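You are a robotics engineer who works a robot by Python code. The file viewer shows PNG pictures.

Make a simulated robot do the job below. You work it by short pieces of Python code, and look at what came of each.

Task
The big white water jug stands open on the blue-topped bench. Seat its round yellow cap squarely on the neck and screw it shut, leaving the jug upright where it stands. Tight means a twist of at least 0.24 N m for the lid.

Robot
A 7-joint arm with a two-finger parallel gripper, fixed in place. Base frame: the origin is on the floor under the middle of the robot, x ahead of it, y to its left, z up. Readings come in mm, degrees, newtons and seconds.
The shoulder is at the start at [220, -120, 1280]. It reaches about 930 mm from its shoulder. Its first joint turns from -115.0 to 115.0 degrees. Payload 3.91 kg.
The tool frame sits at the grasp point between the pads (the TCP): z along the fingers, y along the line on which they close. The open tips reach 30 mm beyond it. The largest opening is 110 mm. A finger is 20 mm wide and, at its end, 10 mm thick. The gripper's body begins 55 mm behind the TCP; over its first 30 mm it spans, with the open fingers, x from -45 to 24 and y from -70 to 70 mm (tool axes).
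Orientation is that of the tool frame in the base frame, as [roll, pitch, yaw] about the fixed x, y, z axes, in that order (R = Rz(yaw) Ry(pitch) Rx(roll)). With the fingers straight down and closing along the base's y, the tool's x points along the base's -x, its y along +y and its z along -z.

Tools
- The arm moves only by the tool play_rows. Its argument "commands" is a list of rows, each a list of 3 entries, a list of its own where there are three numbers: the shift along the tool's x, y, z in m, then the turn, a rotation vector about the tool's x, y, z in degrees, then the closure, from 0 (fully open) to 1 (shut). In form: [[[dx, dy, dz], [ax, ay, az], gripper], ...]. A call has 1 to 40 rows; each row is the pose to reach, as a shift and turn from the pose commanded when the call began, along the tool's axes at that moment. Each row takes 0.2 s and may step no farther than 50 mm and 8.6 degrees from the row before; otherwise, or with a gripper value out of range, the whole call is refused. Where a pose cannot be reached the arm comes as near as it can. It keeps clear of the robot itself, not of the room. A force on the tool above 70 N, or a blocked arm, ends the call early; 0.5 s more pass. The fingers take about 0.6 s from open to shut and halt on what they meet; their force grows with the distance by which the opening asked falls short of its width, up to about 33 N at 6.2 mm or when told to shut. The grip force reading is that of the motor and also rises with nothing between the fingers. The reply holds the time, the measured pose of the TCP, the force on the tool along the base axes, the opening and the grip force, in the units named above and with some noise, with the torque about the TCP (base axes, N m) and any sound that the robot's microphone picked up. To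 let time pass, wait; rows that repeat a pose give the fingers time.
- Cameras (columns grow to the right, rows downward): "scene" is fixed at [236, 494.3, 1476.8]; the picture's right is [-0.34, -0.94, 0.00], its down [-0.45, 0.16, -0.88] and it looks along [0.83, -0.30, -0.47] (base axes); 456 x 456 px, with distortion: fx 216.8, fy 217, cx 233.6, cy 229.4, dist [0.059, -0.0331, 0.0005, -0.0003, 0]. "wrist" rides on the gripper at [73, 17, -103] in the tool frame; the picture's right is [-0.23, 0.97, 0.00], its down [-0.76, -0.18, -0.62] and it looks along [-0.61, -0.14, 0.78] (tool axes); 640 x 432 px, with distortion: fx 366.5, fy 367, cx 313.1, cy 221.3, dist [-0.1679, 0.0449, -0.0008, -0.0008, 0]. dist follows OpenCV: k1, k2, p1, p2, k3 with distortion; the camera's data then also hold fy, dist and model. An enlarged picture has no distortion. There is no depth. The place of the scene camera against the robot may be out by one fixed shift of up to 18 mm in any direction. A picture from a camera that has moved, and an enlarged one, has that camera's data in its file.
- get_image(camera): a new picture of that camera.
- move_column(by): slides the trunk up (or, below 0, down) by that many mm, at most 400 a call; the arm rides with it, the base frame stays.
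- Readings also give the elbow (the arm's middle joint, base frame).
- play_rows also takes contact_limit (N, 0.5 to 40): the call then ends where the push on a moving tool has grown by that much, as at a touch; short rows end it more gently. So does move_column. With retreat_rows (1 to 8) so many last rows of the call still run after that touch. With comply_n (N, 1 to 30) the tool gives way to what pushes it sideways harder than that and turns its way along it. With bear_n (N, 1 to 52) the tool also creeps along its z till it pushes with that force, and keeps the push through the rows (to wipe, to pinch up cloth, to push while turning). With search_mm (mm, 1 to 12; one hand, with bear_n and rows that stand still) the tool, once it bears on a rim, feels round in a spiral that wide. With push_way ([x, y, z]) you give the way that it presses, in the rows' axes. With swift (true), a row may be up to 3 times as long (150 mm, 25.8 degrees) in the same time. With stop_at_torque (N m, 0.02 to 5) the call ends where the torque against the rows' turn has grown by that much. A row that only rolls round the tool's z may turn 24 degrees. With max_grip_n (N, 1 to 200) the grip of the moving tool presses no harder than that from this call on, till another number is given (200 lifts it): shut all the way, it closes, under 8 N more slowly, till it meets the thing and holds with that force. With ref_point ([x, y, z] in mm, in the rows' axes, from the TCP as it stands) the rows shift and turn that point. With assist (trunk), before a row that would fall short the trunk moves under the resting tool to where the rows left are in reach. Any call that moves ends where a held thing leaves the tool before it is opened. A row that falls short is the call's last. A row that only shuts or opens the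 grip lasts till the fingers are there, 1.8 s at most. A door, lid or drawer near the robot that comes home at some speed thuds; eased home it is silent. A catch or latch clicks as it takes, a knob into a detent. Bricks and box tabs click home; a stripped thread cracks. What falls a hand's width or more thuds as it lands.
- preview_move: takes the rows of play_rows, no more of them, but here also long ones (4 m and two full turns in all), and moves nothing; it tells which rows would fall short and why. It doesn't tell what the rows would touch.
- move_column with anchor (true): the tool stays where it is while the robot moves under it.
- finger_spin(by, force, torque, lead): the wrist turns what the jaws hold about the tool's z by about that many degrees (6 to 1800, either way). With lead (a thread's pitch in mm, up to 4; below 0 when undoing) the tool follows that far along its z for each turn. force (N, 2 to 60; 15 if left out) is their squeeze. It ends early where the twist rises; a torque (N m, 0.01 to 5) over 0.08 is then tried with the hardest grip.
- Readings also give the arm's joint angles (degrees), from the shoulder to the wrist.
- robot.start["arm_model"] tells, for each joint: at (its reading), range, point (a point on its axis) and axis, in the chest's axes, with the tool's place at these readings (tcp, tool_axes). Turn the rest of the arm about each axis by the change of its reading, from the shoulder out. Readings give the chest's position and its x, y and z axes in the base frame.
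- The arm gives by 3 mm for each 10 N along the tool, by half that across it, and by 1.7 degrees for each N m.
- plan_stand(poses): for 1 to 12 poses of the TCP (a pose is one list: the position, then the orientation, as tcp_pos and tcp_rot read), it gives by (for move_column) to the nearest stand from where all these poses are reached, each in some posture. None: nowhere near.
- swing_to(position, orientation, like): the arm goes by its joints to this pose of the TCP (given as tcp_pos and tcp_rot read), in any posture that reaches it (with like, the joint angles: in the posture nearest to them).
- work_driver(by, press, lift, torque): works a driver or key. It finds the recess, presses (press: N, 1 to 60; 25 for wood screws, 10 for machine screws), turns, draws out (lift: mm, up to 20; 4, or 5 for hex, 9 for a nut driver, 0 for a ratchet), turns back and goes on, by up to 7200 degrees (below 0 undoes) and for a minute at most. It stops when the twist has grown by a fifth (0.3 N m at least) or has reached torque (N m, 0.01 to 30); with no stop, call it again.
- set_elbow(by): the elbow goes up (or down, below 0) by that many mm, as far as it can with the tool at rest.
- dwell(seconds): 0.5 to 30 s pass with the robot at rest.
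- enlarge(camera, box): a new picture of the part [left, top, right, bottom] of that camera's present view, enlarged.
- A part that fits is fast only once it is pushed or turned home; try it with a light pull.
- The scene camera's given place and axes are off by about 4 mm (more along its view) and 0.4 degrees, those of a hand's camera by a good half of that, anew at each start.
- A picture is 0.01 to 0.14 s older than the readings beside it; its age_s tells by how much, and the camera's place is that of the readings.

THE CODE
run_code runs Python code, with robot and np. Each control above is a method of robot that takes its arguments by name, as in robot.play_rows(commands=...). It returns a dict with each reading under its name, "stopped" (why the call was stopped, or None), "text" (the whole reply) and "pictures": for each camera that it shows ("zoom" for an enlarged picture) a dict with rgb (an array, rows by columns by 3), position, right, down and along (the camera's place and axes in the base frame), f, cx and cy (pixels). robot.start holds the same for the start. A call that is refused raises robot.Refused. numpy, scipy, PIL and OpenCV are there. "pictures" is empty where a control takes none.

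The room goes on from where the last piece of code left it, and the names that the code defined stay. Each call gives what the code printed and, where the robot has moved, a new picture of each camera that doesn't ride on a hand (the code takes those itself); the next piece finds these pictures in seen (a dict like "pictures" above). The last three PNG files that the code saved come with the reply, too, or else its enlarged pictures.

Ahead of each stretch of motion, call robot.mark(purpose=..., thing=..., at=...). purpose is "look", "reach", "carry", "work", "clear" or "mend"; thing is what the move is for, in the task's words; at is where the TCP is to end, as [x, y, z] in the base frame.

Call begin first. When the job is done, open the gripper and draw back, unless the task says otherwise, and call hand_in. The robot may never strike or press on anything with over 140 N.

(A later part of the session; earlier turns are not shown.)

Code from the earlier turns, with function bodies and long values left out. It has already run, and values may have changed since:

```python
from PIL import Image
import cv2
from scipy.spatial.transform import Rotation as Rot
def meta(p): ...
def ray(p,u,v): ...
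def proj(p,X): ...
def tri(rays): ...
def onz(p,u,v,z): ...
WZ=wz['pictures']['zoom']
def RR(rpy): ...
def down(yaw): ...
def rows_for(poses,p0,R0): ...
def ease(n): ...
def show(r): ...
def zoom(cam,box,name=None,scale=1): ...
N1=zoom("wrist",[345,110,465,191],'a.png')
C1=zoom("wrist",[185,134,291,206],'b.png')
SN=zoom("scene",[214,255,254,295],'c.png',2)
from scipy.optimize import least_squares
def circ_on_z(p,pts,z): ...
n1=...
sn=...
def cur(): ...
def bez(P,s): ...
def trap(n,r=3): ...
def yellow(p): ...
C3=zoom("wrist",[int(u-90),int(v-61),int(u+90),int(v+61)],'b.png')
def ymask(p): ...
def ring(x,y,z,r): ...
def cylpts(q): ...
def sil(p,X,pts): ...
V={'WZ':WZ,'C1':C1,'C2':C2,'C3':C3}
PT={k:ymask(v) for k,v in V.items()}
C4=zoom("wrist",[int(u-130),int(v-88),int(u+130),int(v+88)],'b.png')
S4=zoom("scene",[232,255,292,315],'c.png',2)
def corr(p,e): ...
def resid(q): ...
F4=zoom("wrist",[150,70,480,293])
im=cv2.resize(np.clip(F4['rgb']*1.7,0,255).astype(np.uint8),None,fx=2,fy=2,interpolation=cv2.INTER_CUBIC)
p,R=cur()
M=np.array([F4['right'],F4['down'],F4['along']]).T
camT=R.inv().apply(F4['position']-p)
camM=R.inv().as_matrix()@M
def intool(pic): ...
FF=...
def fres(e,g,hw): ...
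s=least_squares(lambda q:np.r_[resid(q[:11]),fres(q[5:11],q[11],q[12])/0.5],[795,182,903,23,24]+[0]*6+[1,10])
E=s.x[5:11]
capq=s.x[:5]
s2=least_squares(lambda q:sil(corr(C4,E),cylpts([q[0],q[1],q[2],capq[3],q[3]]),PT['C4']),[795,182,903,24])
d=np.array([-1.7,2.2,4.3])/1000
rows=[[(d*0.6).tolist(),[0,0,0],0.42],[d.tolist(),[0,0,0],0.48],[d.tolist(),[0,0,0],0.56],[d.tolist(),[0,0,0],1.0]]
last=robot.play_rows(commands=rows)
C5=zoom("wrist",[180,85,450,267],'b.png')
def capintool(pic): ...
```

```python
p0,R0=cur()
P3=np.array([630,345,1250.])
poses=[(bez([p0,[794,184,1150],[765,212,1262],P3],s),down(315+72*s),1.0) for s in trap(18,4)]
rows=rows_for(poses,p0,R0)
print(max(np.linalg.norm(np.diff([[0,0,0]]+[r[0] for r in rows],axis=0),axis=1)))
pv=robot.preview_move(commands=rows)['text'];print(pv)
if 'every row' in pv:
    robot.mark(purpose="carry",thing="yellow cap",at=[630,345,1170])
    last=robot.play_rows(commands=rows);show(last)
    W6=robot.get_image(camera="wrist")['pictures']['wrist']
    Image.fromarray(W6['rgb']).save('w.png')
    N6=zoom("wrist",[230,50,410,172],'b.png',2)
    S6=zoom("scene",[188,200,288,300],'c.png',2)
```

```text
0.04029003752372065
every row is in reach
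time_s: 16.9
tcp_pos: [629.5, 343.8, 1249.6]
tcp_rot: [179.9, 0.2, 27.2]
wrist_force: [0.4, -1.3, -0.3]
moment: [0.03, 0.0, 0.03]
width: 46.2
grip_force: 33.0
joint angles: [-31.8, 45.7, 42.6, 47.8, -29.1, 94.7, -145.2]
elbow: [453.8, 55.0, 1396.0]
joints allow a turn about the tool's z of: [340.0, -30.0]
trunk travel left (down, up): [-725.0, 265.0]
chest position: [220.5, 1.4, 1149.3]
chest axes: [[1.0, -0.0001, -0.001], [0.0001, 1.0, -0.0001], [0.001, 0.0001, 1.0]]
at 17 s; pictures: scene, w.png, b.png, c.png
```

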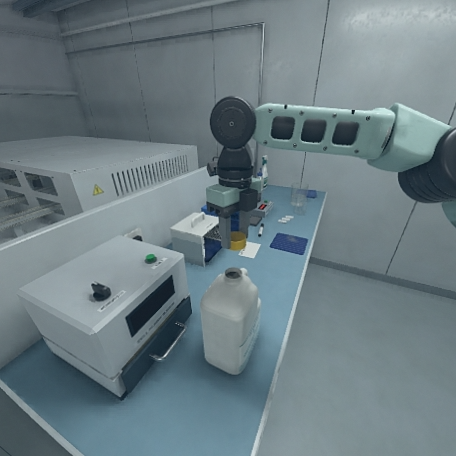

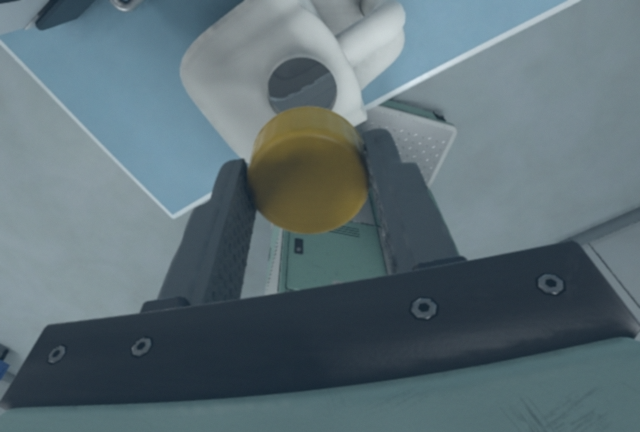

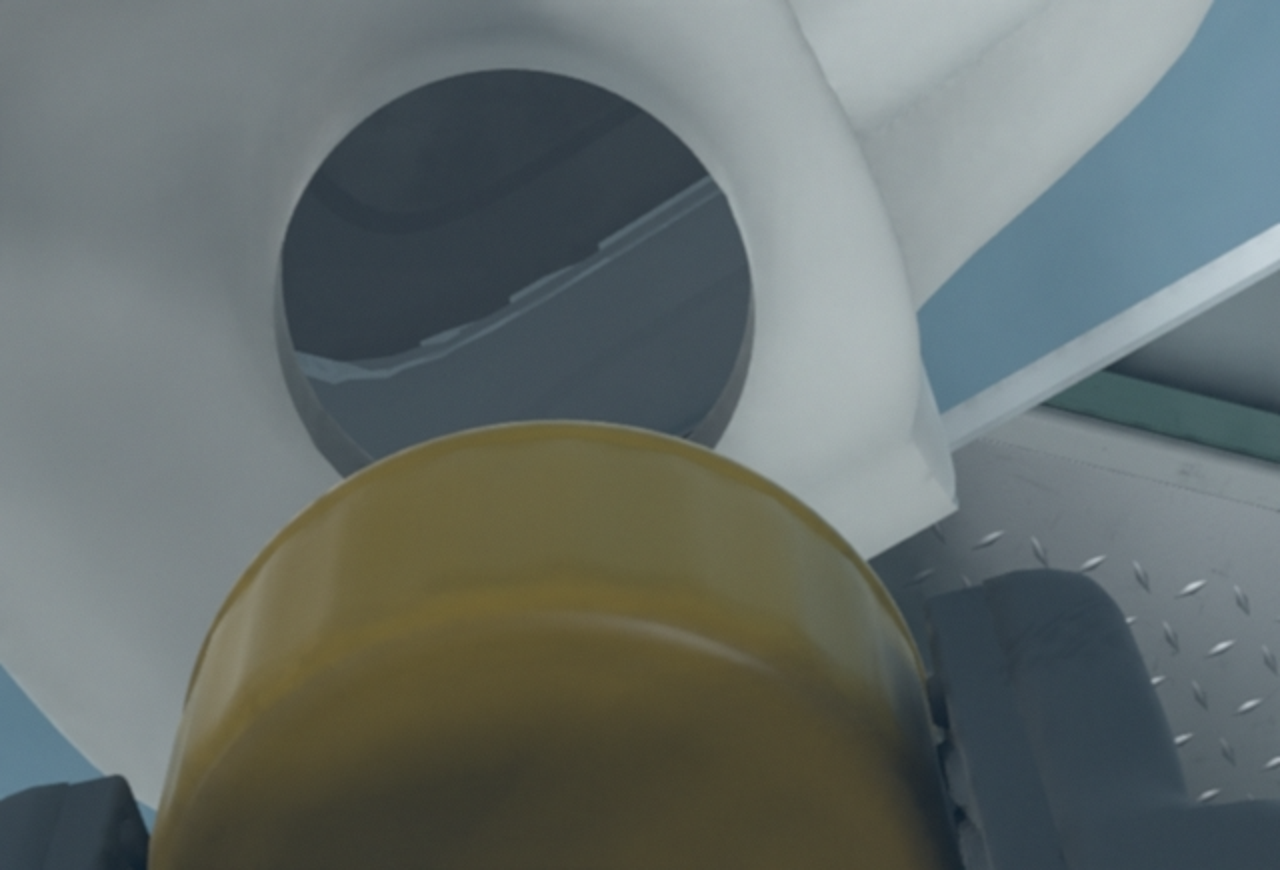

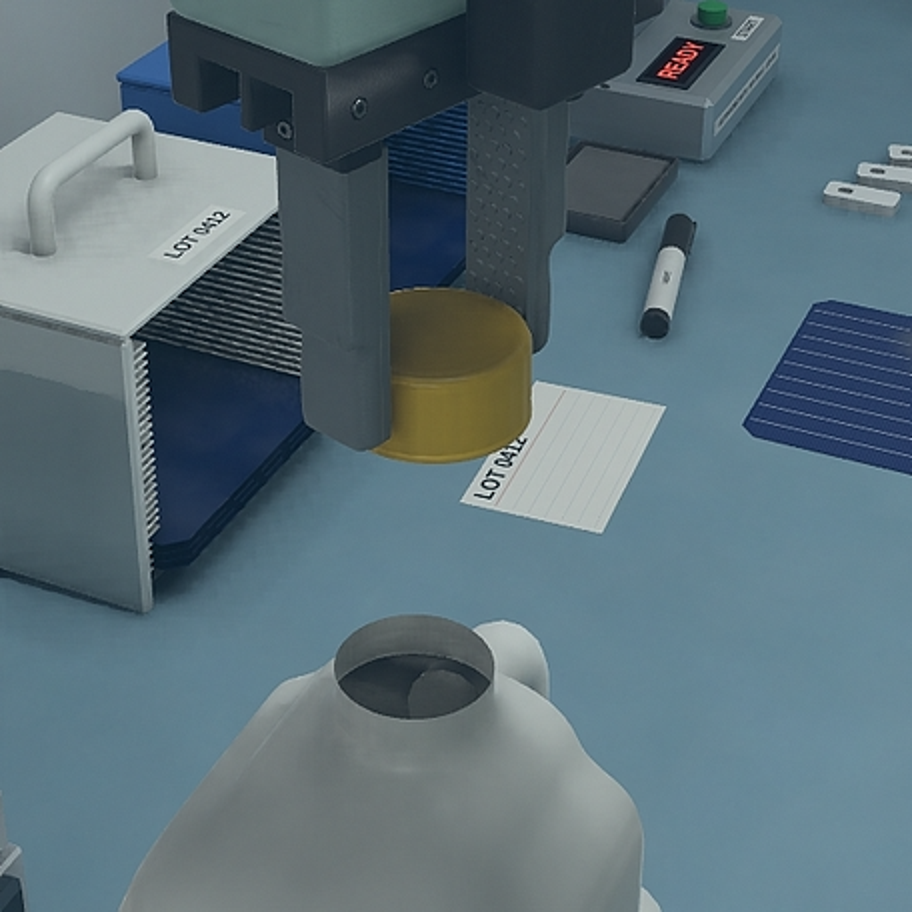

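```python
h2=lambda L:[((u+.5)/2-.5,(v+.5)/2-.5) for u,v in L]
n6=h2([(510,68),(420,88),(316,173),(283,250),(275,315),(290,398),(342,479),(600,87),(680,140),(722,190),(750,262),(755,315),(742,395),(714,447)])
for zz in (1130,1135,1140,1145,1150):
    print(zz,circ_on_z(corr(N1,E),n1,zz),circ_on_z(corr(N6,E),n6,zz))
C6=zoom("wrist",[180,85,450,267]);print(capintool(C6))
p,R=cur()
# scene shift from the held cap and the cap on the bench
s6=np.array(h2([(395,290),(435,287),(480,293),(515,309),(531,335),(531,380),(530,415),(510,443),(475,457),(435,463),(400,460),(375,451)]))
s4=np.array(h2([(337,441),(370,413),(415,405),(460,414),(500,445),(514,485),(511,540),(495,575),(460,597),(420,603)]))
def shifted(pic,d):
    q=dict(pic);q['position']=pic['position']+d;return q
ct=p+R.apply([-0.6,0,12.5])
def f(q):
    return np.r_[sil(shifted(S6,q[:3]),cylpts([*ct,23.5,q[3]]),s6),0.5*sil(shifted(S4,q[:3]),cylpts([*capq[:3],23.5,q[3]]),s4),q[:3]/30]
s=least_squares(f,[0,0,0,23.5]);print(s.x.round(2),s.fun.round(1));DS=s.x[:3]
for zz in (1130,1135,1140,1145,1150): print(zz,circ_on_z(shifted(SN,DS),sn,zz))
```

```text
1130 (array([633.14, 350.14,  22.07]), np.float64(0.16)) (array([628.19, 346.4 ,  21.94]), np.float64(0.19))
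1135 (array([630.64, 348.51,  21.57]), np.float64(0.16)) (array([629.89, 346.7 ,  21.45]), np.float64(0.19))
1140 (array([628.13, 346.88,  21.07]), np.float64(0.15)) (array([631.59, 346.99,  20.96]), np.float64(0.19))
1145 (array([625.63, 345.25,  20.57]), np.float64(0.15)) (array([633.29, 347.28,  20.47]), np.float64(0.18))
1150 (array([623.12, 343.62,  20.07]), np.float64(0.15)) (array([634.99, 347.57,  19.99]), np.float64(0.18))
(array([ 30.94,   2.04, -25.07,   2.  ]), np.float64(5.69))
[12.09 -8.62 -4.41 21.42] [ 0.1  0.   0.2  0.4  0.2  0.3  0.4  0.3 -0.1  0.1  0.  -0.4 -0.  -0.1 -0.3 -0.5 -1.  -1.  -0.8 -0.5  0.1  0.5  0.4 -0.3 -0.1]
1130 (array([637.95, 344.38,  21.37]), np.float64(0.17))
1135 (array([632.25, 346.44,  21.06]), np.float64(0.17))
1140 (array([626.56, 348.51,  20.75]), np.float64(0.17))
1145 (array([620.87, 350.57,  20.44]), np.float64(0.16))
1150 (array([615.17, 352.63,  20.12]), np.float64(0.16))
at 17 s; pictures: 041_zoom.png
```

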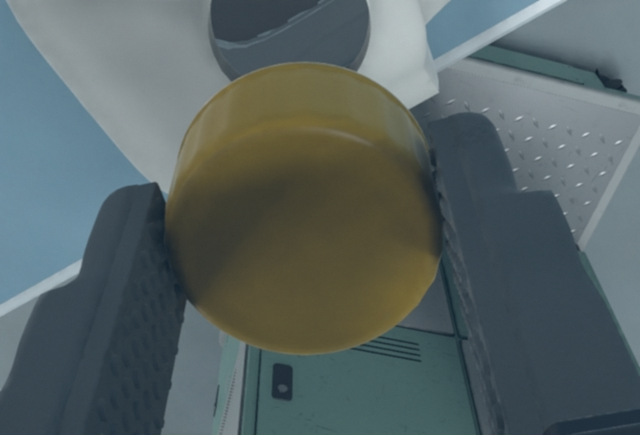

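```python
p0,R0=cur()
P4=np.array([630.8,347.4,1179.])
poses=[(bez([p0,[630.8,347.4,1215],P4],s),down(387),1.0) for s in ease(7)]
robot.mark(purpose="carry",thing="yellow cap",at=[630.8,347.4,1160])
last=robot.play_rows(commands=rows_for(poses,p0,R0));show(last)
N7=zoom("wrist",[180,45,450,247],'b.png',1.5)
S7=zoom("scene",[209,243,259,293],'c.png',2)
print(N7['position'])
```

```text
time_s: 18.6
tcp_pos: [630.7, 346.9, 1185.9]
tcp_rot: [-179.5, -0.2, 27.3]
wrist_force: [1.1, 1.4, 8.6]
moment: [-0.01, 0.12, -0.02]
width: 46.2
grip_force: 32.7
joint angles: [-29.2, 46.6, 42.2, 58.5, -29.2, 83.8, -142.8]
elbow: [466.9, 47.3, 1390.4]
joints allow a turn about the tool's z of: [340.0, -40.0]
trunk travel left (down, up): [-725.0, 265.0]
chest position: [220.4, 1.4, 1149.6]
chest axes: [[1.0, 0.0, -0.0008], [0.0, 1.0, -0.0001], [0.0008, 0.0001, 1.0]]
[ 705.3  363.9 1287.7]
at 19 s; pictures: scene, b.png, c.png
```

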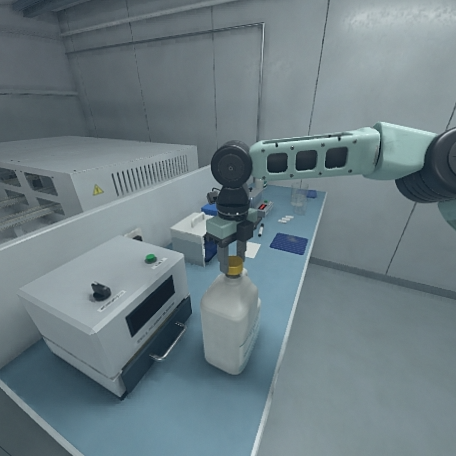

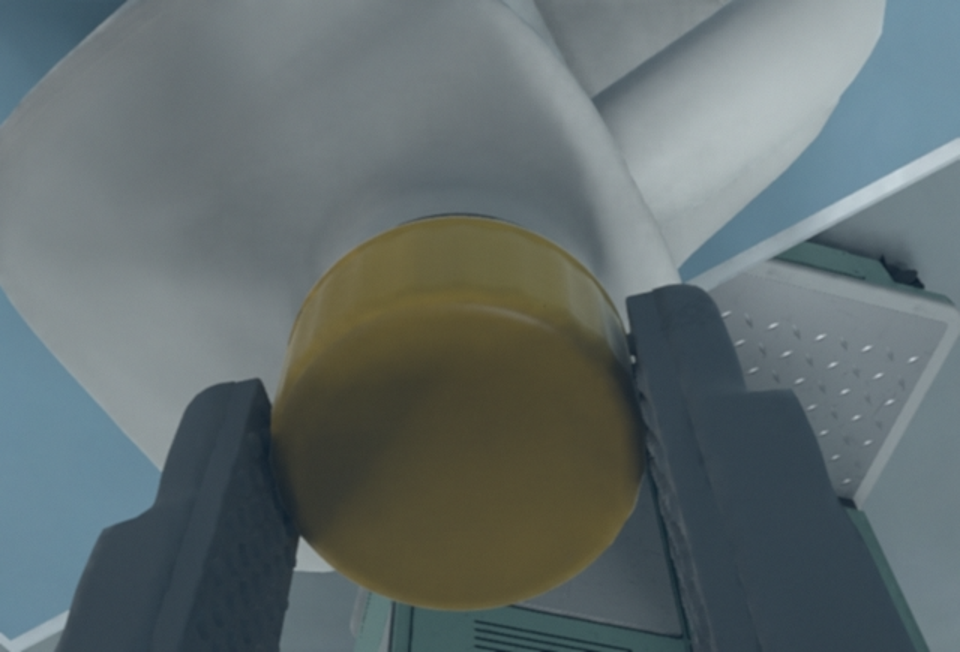

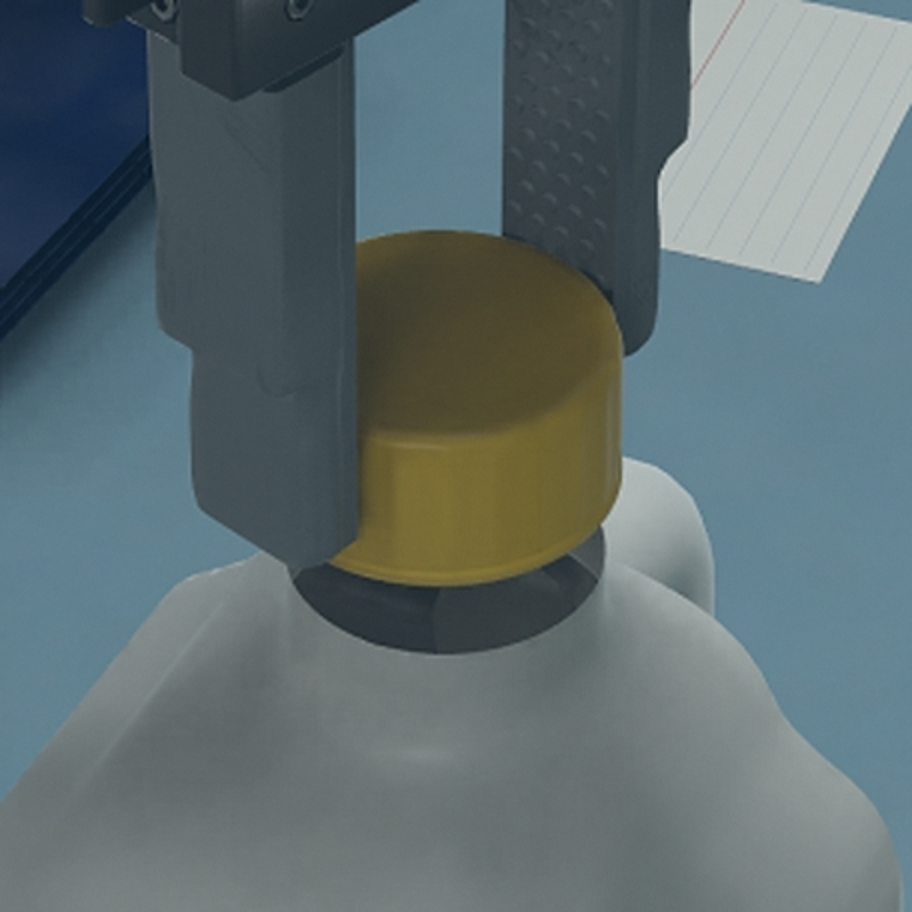

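```python
print(last['stopped'])
last=robot.dwell(seconds=1.0);show(last)
p,R=cur()
s7=np.array(h2([(360,241),(400,232),(445,229),(500,236),(560,258),(605,293),(622,340),(622,420),(621,480),(600,527),(560,560),(500,580),(440,586),(380,581),(335,567)]))
sn7=h2([(289,567),(310,605),(370,643),(445,654),(520,640),(580,604),(604,560),(601,528)])
print('neck scene',circ_on_z(shifted(S7,DS),sn7,1136.3))
for zt in (1170,1173,1176):
    s=least_squares(lambda q:sil(shifted(S7,DS),cylpts([q[0],q[1],zt,q[2],q[3]]),s7),[630,347,23.5,22]);print(zt,s.x.round(2),np.abs(s.fun).max().round(2))
N7b=zoom("wrist",[255,75,375,156])
im=cv2.resize(np.clip(N7b['rgb']*1.4,0,255).astype(np.uint8),None,fx=2,fy=2,interpolation=cv2.INTER_CUBIC)
for u,v in proj(corr(N7b,E),ring(630.3,347.2,1136.3,21.35)): cv2.circle(im,(int(2*u+.5),int(2*v+.5)),1,(255,0,0),-1)
Image.fromarray(im).save('a.png')
S7b=zoom("scene",[150,130,400,380],'c.png',2)
```

```text
None
time_s: 19.6
tcp_pos: [630.6, 346.7, 1185.7]
tcp_rot: [-179.4, -0.1, 27.3]
wrist_force: [0.4, 0.1, 8.2]
mean force: [1.25, 0.86, 8.85]
moment: [0.03, 0.18, -0.06]
width: 46.2
grip_force: 32.8
joint angles: [-29.1, 46.7, 42.3, 58.5, -29.1, 83.8, -142.9]
elbow: [466.9, 47.3, 1390.4]
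trunk travel left (down, up): [-725.0, 265.0]
chest position: [220.3, 1.3, 1149.4]
chest axes: [[1.0, 0.0, -0.0008], [0.0, 1.0, 0.0], [0.0008, 0.0, 1.0]]
neck scene (array([630.47, 347.18,  20.78]), np.float64(0.25))
1170 [632.28 347.22  23.4   22.2 ] 0.21
1173 [628.48 348.59  23.17  21.99] 0.21
1176 [624.68 349.96  22.94  21.78] 0.21
at 20 s; pictures: scene, a.png, c.png
```

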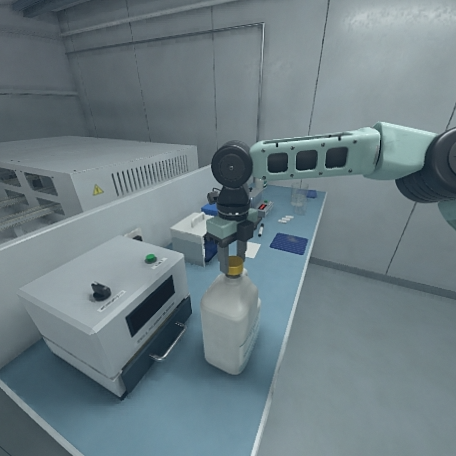

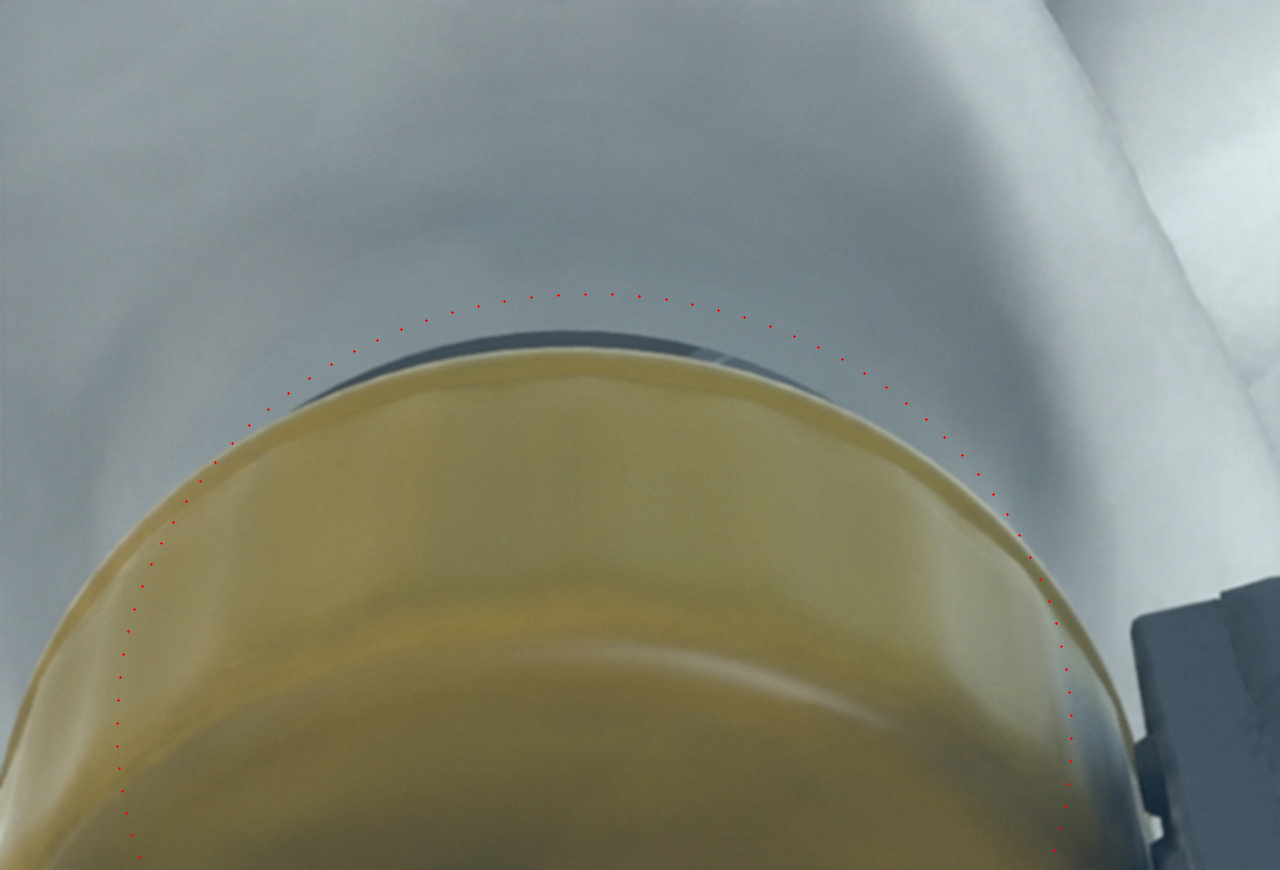

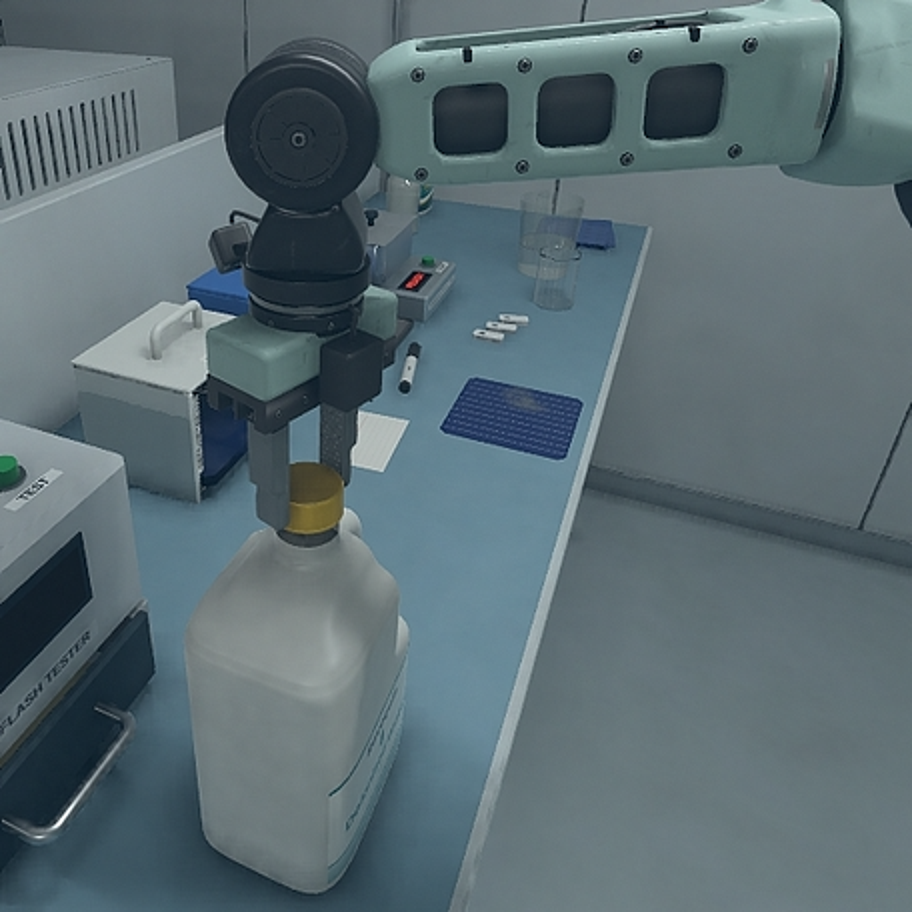

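```python
p0,R0=cur()
robot.mark(purpose="mend",thing="yellow cap",at=[629.5,346.5,1187])
d=lambda v:(R0.inv().apply(v)/1000).tolist()
last=robot.play_rows(commands=[[d([0,0,4]),[0,0,0],1],[d([-0.3,-0.1,7.5]),[0,0,0],1],[d([-1.0,-0.25,8]),[0,0,0],1]]);show(last)
N8=zoom("wrist",[255,75,375,156],'a.png',2)
S8=zoom("scene",[209,243,259,293],'c.png',2)
```

```text
time_s: 20.5
tcp_pos: [630.9, 345.5, 1188.3]
tcp_rot: [-179.7, -0.1, 27.1]
wrist_force: [0.0, 0.0, -0.5]
moment: [0.0, 0.01, 0.0]
width: 46.2
grip_force: 33.3
joint angles: [-29.2, 46.2, 42.3, 58.5, -29.1, 84.2, -142.9]
elbow: [465.1, 45.7, 1392.0]
joints allow a turn about the tool's z of: [340.0, -40.0]
trunk travel left (down, up): [-725.0, 265.0]
chest position: [220.5, 1.4, 1149.3]
chest axes: [[1.0, 0.0, -0.001], [0.0, 1.0, -0.0001], [0.001, 0.0001, 1.0]]
at 21 s; pictures: scene, a.png, c.png
```

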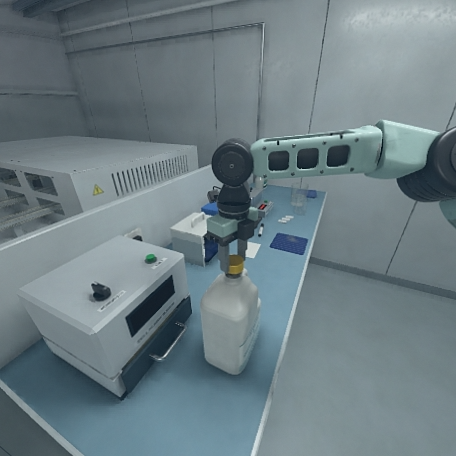

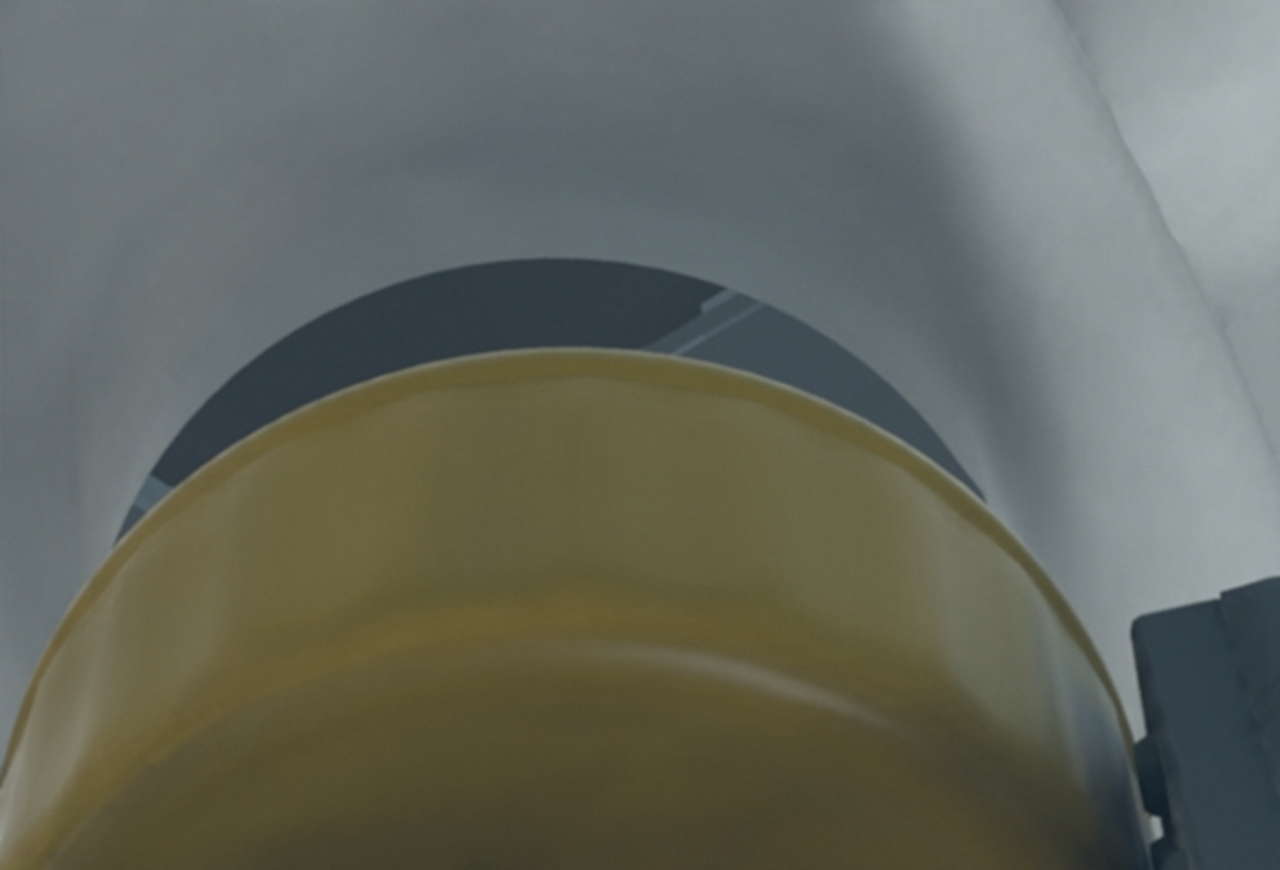

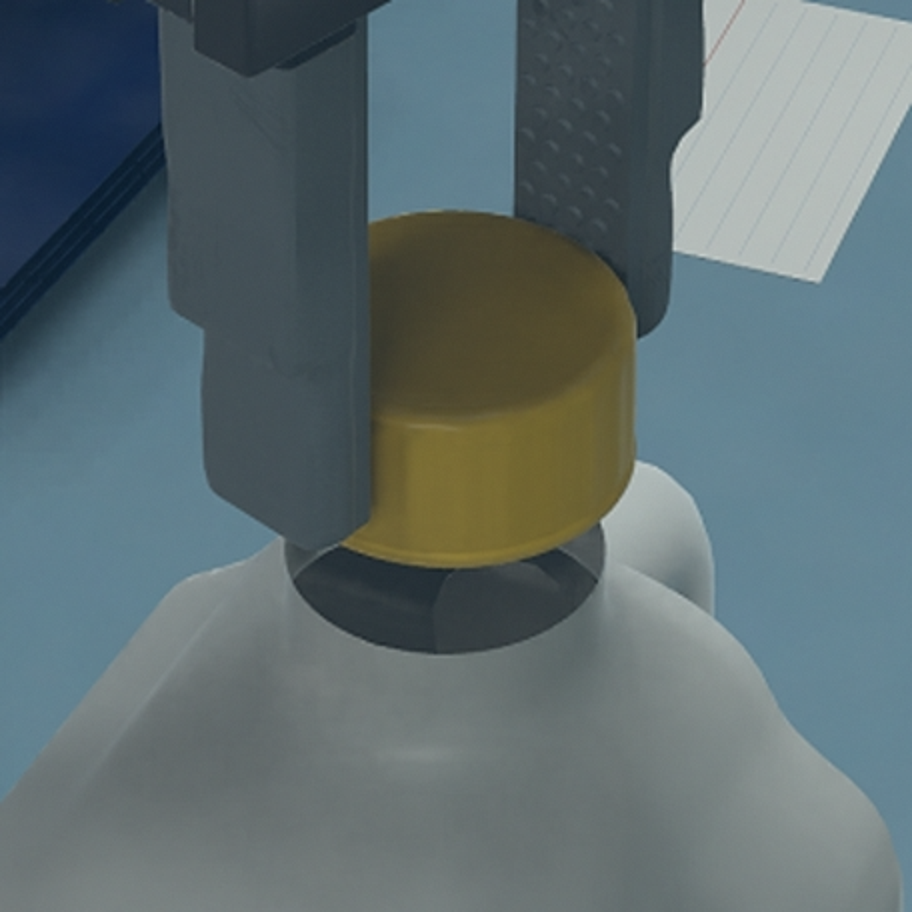

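```python
n8=h2([(113,547),(152,475),(240,368),(330,308),(440,270),(555,258),(660,269),(762,303),(880,376),(950,451),(987,503)])
cb8=h2([(3,775),(55,635),(113,549),(200,467),(300,407),(420,364),(565,346),(690,359),(830,402),(910,446),(987,505),(1060,588),(1115,685)])
n7=h2([(293,410),(400,361),(490,337),(570,330),(650,336),(740,357),(832,402)])
sn8=h2([(285,545),(292,578),(320,615),(370,643),(445,654),(520,640),(580,604),(605,555),(601,525)])
sb8=h2([(343,546),(390,563),(450,568),(510,562),(570,542),(610,512),(632,475)])
sb7=h2([(335,567),(380,581),(440,586),(500,580),(560,560),(600,527),(619,490)])
def circ_fix(p,pts,z,r):
    X=np.array([onz(p,u,v,z)[:2] for u,v in pts])
    s=least_squares(lambda q: np.linalg.norm(X-q[:2],axis=1)-r,[630,347]);return s.x
for nm,Nw,nn,Sc,sb,snn,zb in (('now',N8,n8,S8,sb8,sn8,1188.3-35),('before',N7b,n7,S7,sb7,sn7,1185.8-35)):
    print(nm,'cap w',circ_on_z(corr(Nw,E),cb8,zb),'cap s',circ_on_z(shifted(Sc,DS),sb,zb))
    cw=circ_fix(corr(Nw,E),cb8,zb,23.4);cs=circ_fix(shifted(Sc,DS),sb,zb,23.2)
    for zz in (1134,1136,1138,1140):
        rr=21.4-(zz-1136)*0.1
        print(zz,'wrist',(circ_fix(corr(Nw,E),nn,zz,rr)-cw).round(2),circ_on_z(corr(Nw,E),nn,zz)[0],'scene',(circ_on_z(shifted(Sc,DS),snn,zz)[0][:2]-cs).round(2))
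```

```text
now cap w (array([629.77, 345.69,  24.32]), np.float64(0.05)) cap s (array([629.18, 346.79,  23.66]), np.float64(0.19))
1134 wrist [-1.87  0.35] [628.58 346.27  21.95] scene [ 4.61 -0.56]
1136 wrist [-0.99  0.53] [629.53 346.48  21.68] scene [2.34 0.26]
1138 wrist [-0.12  0.71] [630.49 346.68  21.4 ] scene [0.06 1.08]
1140 wrist [0.75 0.89] [631.45 346.88  21.13] scene [-2.22  1.91]
before cap w (array([630.8 , 347.93,  24.  ]), np.float64(0.07)) cap s (array([629.04, 348.44,  23.47]), np.float64(0.25))
1134 wrist [-3.95 -0.73] [627.28 347.35  21.87] scene [ 4.37 -2.19]
1136 wrist [-3.02 -0.55] [628.3  347.56  21.59] scene [ 2.1  -1.36]
1138 wrist [-2.09 -0.36] [629.31 347.77  21.31] scene [-0.18 -0.54]
1140 wrist [-1.16 -0.17] [630.32 347.99  21.03] scene [-2.46  0.29]
at 21 s; pictures: none, as the robot has not moved
```

```python
p0,R0=cur()
robot.mark(purpose="carry",thing="yellow cap",at=[629.5,346.7,1168])
rows=[[d([-0.4,0.4,-zz]),[0,0,0],1] for zz in np.arange(2,25,2)]
last=robot.play_rows(commands=rows,contact_limit=4);show(last)
N9=zoom("wrist",[180,45,450,247],'a.png',1.5)
S9=zoom("scene",[209,243,259,293],'c.png',2)
```

```text
time_s: 23.3
tcp_pos: [630.4, 348.2, 1169.9]
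tcp_rot: [-179.8, -0.2, 27.1]
wrist_force: [-0.7, -0.5, -0.1]
moment: [-0.08, -0.07, 0.01]
width: 46.2
grip_force: 33.0
joint angles: [-29.0, 46.8, 41.9, 60.9, -29.6, 81.6, -142.1]
elbow: [468.7, 49.6, 1391.8]
joints allow a turn about the tool's z of: [350.0, -40.0]
trunk travel left (down, up): [-725.0, 265.0]
chest position: [220.5, 1.3, 1149.3]
chest axes: [[1.0, 0.0, -0.0009], [0.0, 1.0, 0.0], [0.0009, 0.0, 1.0]]
stopped in row 12: the force on the tool changed by as much as was asked; the commanded pose now lies on the row's line, as far along as the tool got
at 23 s; pictures: scene, a.png, c.png
```

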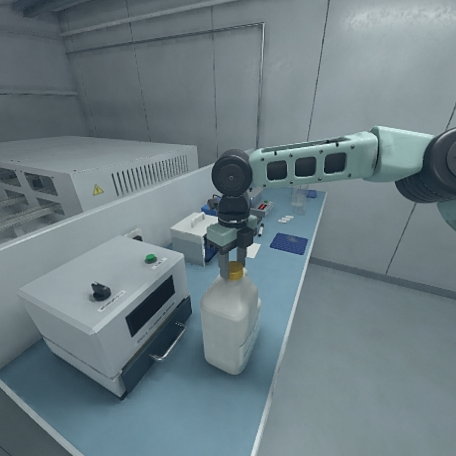

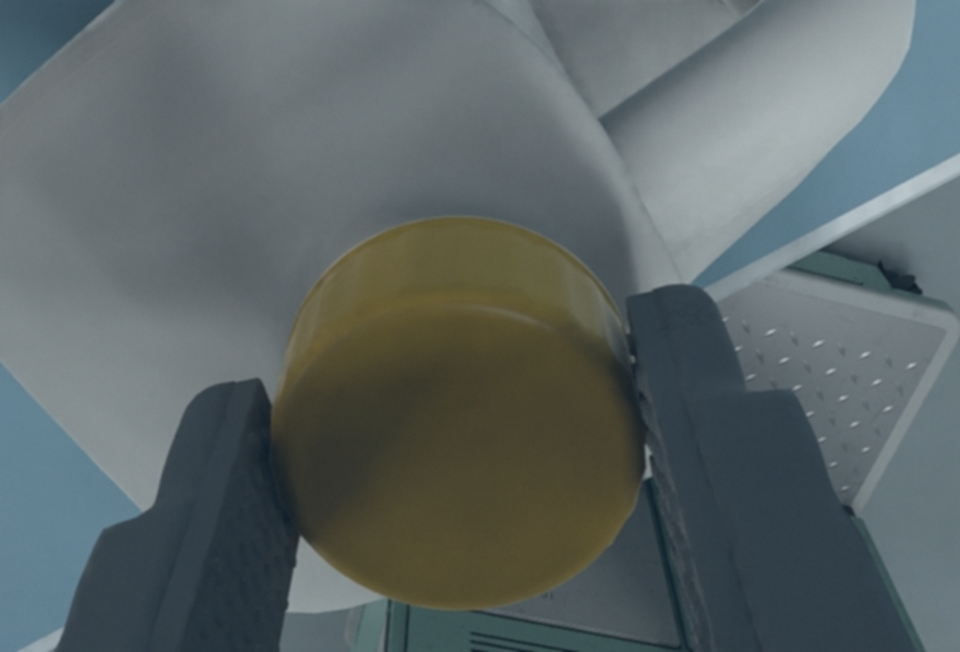

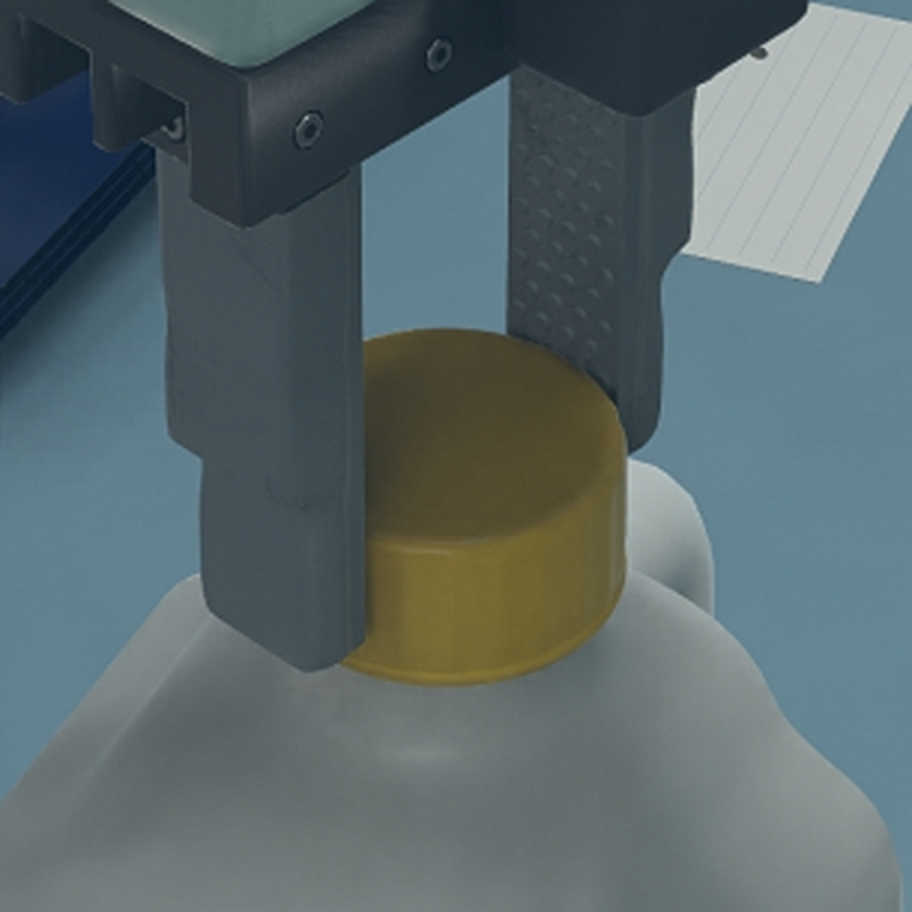

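```python
J0=zoom("scene",[180,250,310,380])
robot.mark(purpose="work",thing="yellow cap",at=[630.2,347.8,1166])
steps=[4,8]+[11]*17+[10,9,8,7]+[6]*17
ang=np.cumsum(steps);print(len(steps),ang[-1])
rows=[[[0,0,0],[0,0,float(a)],1] for a in ang]
last=robot.play_rows(commands=rows,bear_n=10,stop_at_torque=0.16,ref_point=[-0.7,0,0]);show(last)
Image.fromarray(robot.get_image(camera="wrist")['pictures']['wrist']['rgb']).save('w.png')
J1=zoom("scene",[180,250,310,380],'b.png')
S10=zoom("scene",[209,243,259,293],'c.png',2)
```

```text
40 335
time_s: 29.3
tcp_pos: [628.3, 347.9, 1166.5]
tcp_rot: [179.9, 0.0, 136.3]
wrist_force: [-0.8, -2.2, -1.3]
moment: [-0.05, -0.03, -0.25]
width: 45.9
grip_force: 32.4
joint angles: [-53.8, 41.8, -9.6, 61.2, 6.5, 77.5, 88.9]
elbow: [390.3, 105.1, 1407.5]
joints allow a turn about the tool's z of: [100.0, -290.0]
trunk travel left (down, up): [-725.0, 265.0]
chest position: [220.4, 1.4, 1149.1]
chest axes: [[1.0, 0.0, -0.0009], [0.0, 1.0, -0.0001], [0.0009, 0.0001, 1.0]]
stopped in row 28: the torque grew by the amount asked; the commanded pose is now the measured one
at 29 s; pictures: scene, w.png, b.png, c.png
```

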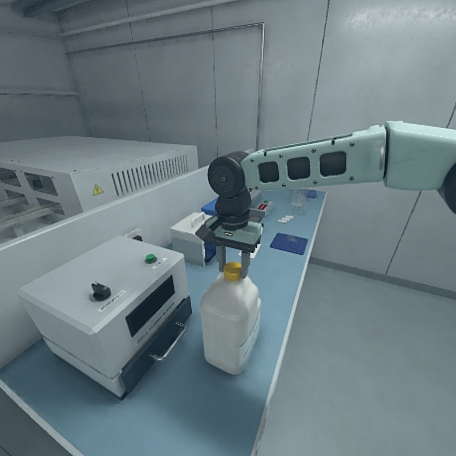

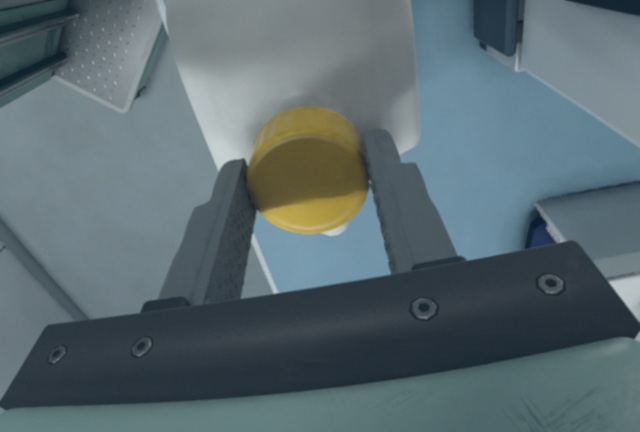

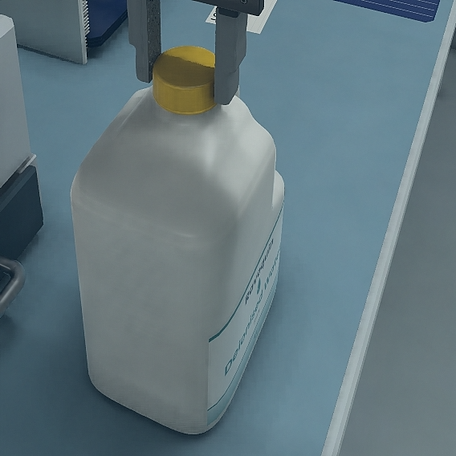

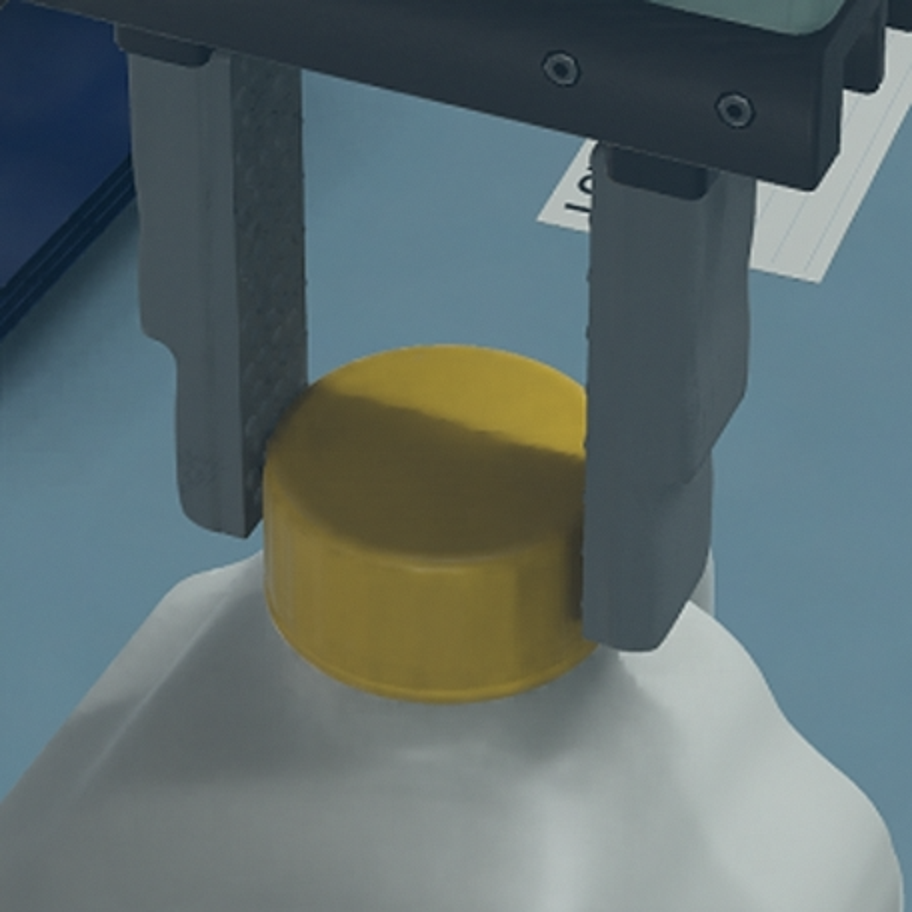

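```python
robot.mark(purpose="work",thing="yellow cap",at=[628.5,347.9,1166])
rows=[[[0,0,0],[0,0,float(a)],1] for a in np.arange(1,11)*1.0]
last=robot.play_rows(commands=rows,bear_n=12,stop_at_torque=0.6,ref_point=[-0.7,0,0]);show(last)
J2=zoom("scene",[180,250,310,380],'b.png')
S11=zoom("scene",[209,243,259,293],'c.png',2)
```

```text
time_s: 31.8
tcp_pos: [628.3, 348.0, 1166.4]
tcp_rot: [-180.0, 0.0, 127.3]
wrist_force: [0.4, -3.1, 9.4]
moment: [-0.13, 0.11, 0.37]
width: 45.9
grip_force: 31.6
joint angles: [-54.7, 42.0, -11.5, 61.1, 7.8, 77.5, 97.2]
elbow: [387.8, 106.7, 1409.4]
joints allow a turn about the tool's z of: [90.0, -300.0]
trunk travel left (down, up): [-725.0, 265.0]
chest position: [221.1, -0.5, 1149.3]
chest axes: [[1.0, 0.0, -0.0006], [0.0, 1.0, 0.0001], [0.0006, -0.0001, 1.0]]
at 32 s; pictures: scene, b.png, c.png
```

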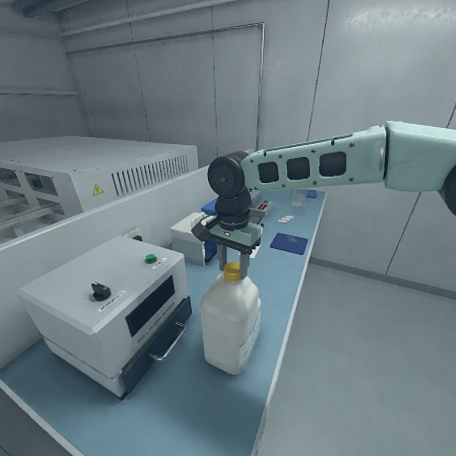

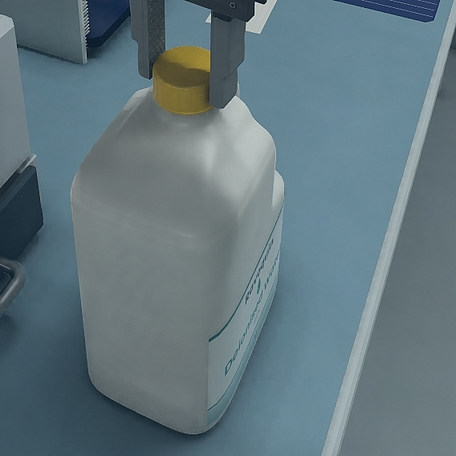

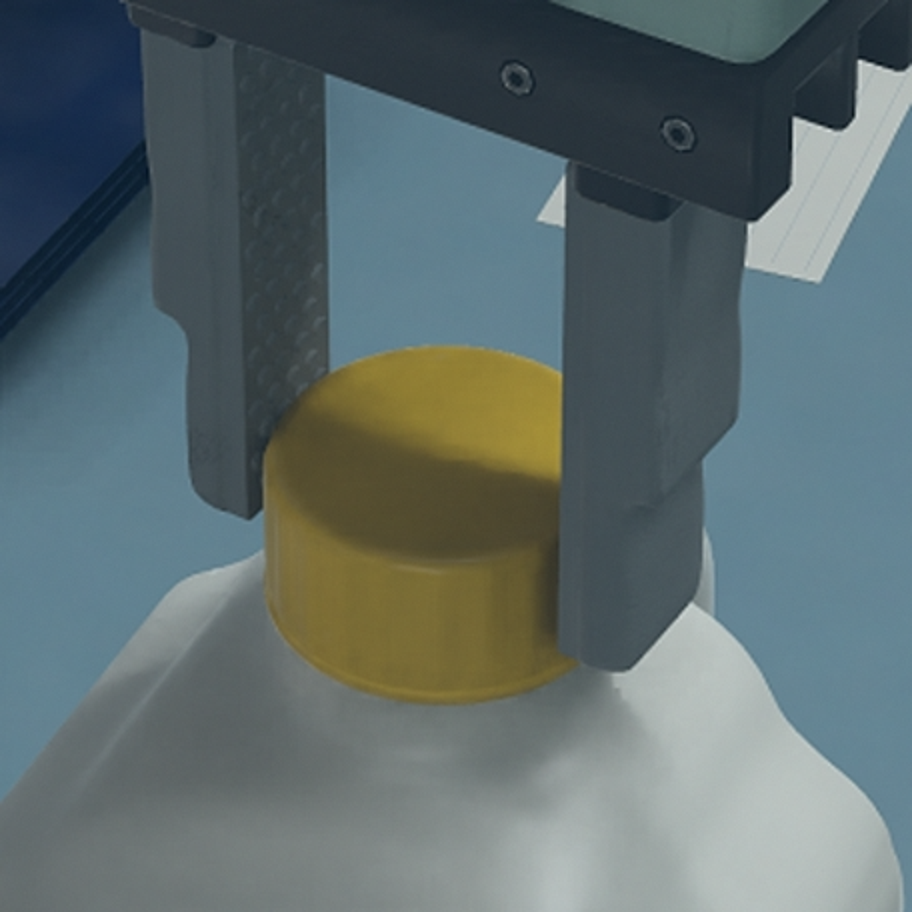

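```python
robot.mark(purpose="work",thing="yellow cap",at=[628.5,347.9,1166])
rows=[[[0,0,0],[0,0,float(a)],1] for a in np.arange(1,6)*0.9]
last=robot.play_rows(commands=rows,bear_n=6,ref_point=[-0.7,0,0]);show(last)
J3=zoom("scene",[180,250,310,380],'b.png')
S12=zoom("scene",[209,243,259,293],'c.png',2)
```

```text
time_s: 33.1
tcp_pos: [628.4, 348.1, 1166.3]
tcp_rot: [-180.0, -0.1, 123.2]
wrist_force: [-0.4, -2.1, 3.9]
moment: [-0.04, 0.08, 0.44]
width: 45.9
grip_force: 31.6
joint angles: [-55.2, 42.1, -12.3, 61.1, 8.4, 77.6, 101.0]
elbow: [389.3, 108.7, 1409.1]
joints allow a turn about the tool's z of: [80.0, -300.0]
trunk travel left (down, up): [-725.0, 265.0]
chest position: [221.2, -0.3, 1149.3]
chest axes: [[1.0, 0.0, -0.0007], [0.0, 1.0, 0.0], [0.0007, 0.0, 1.0]]
at 33 s; pictures: scene, b.png, c.png
```

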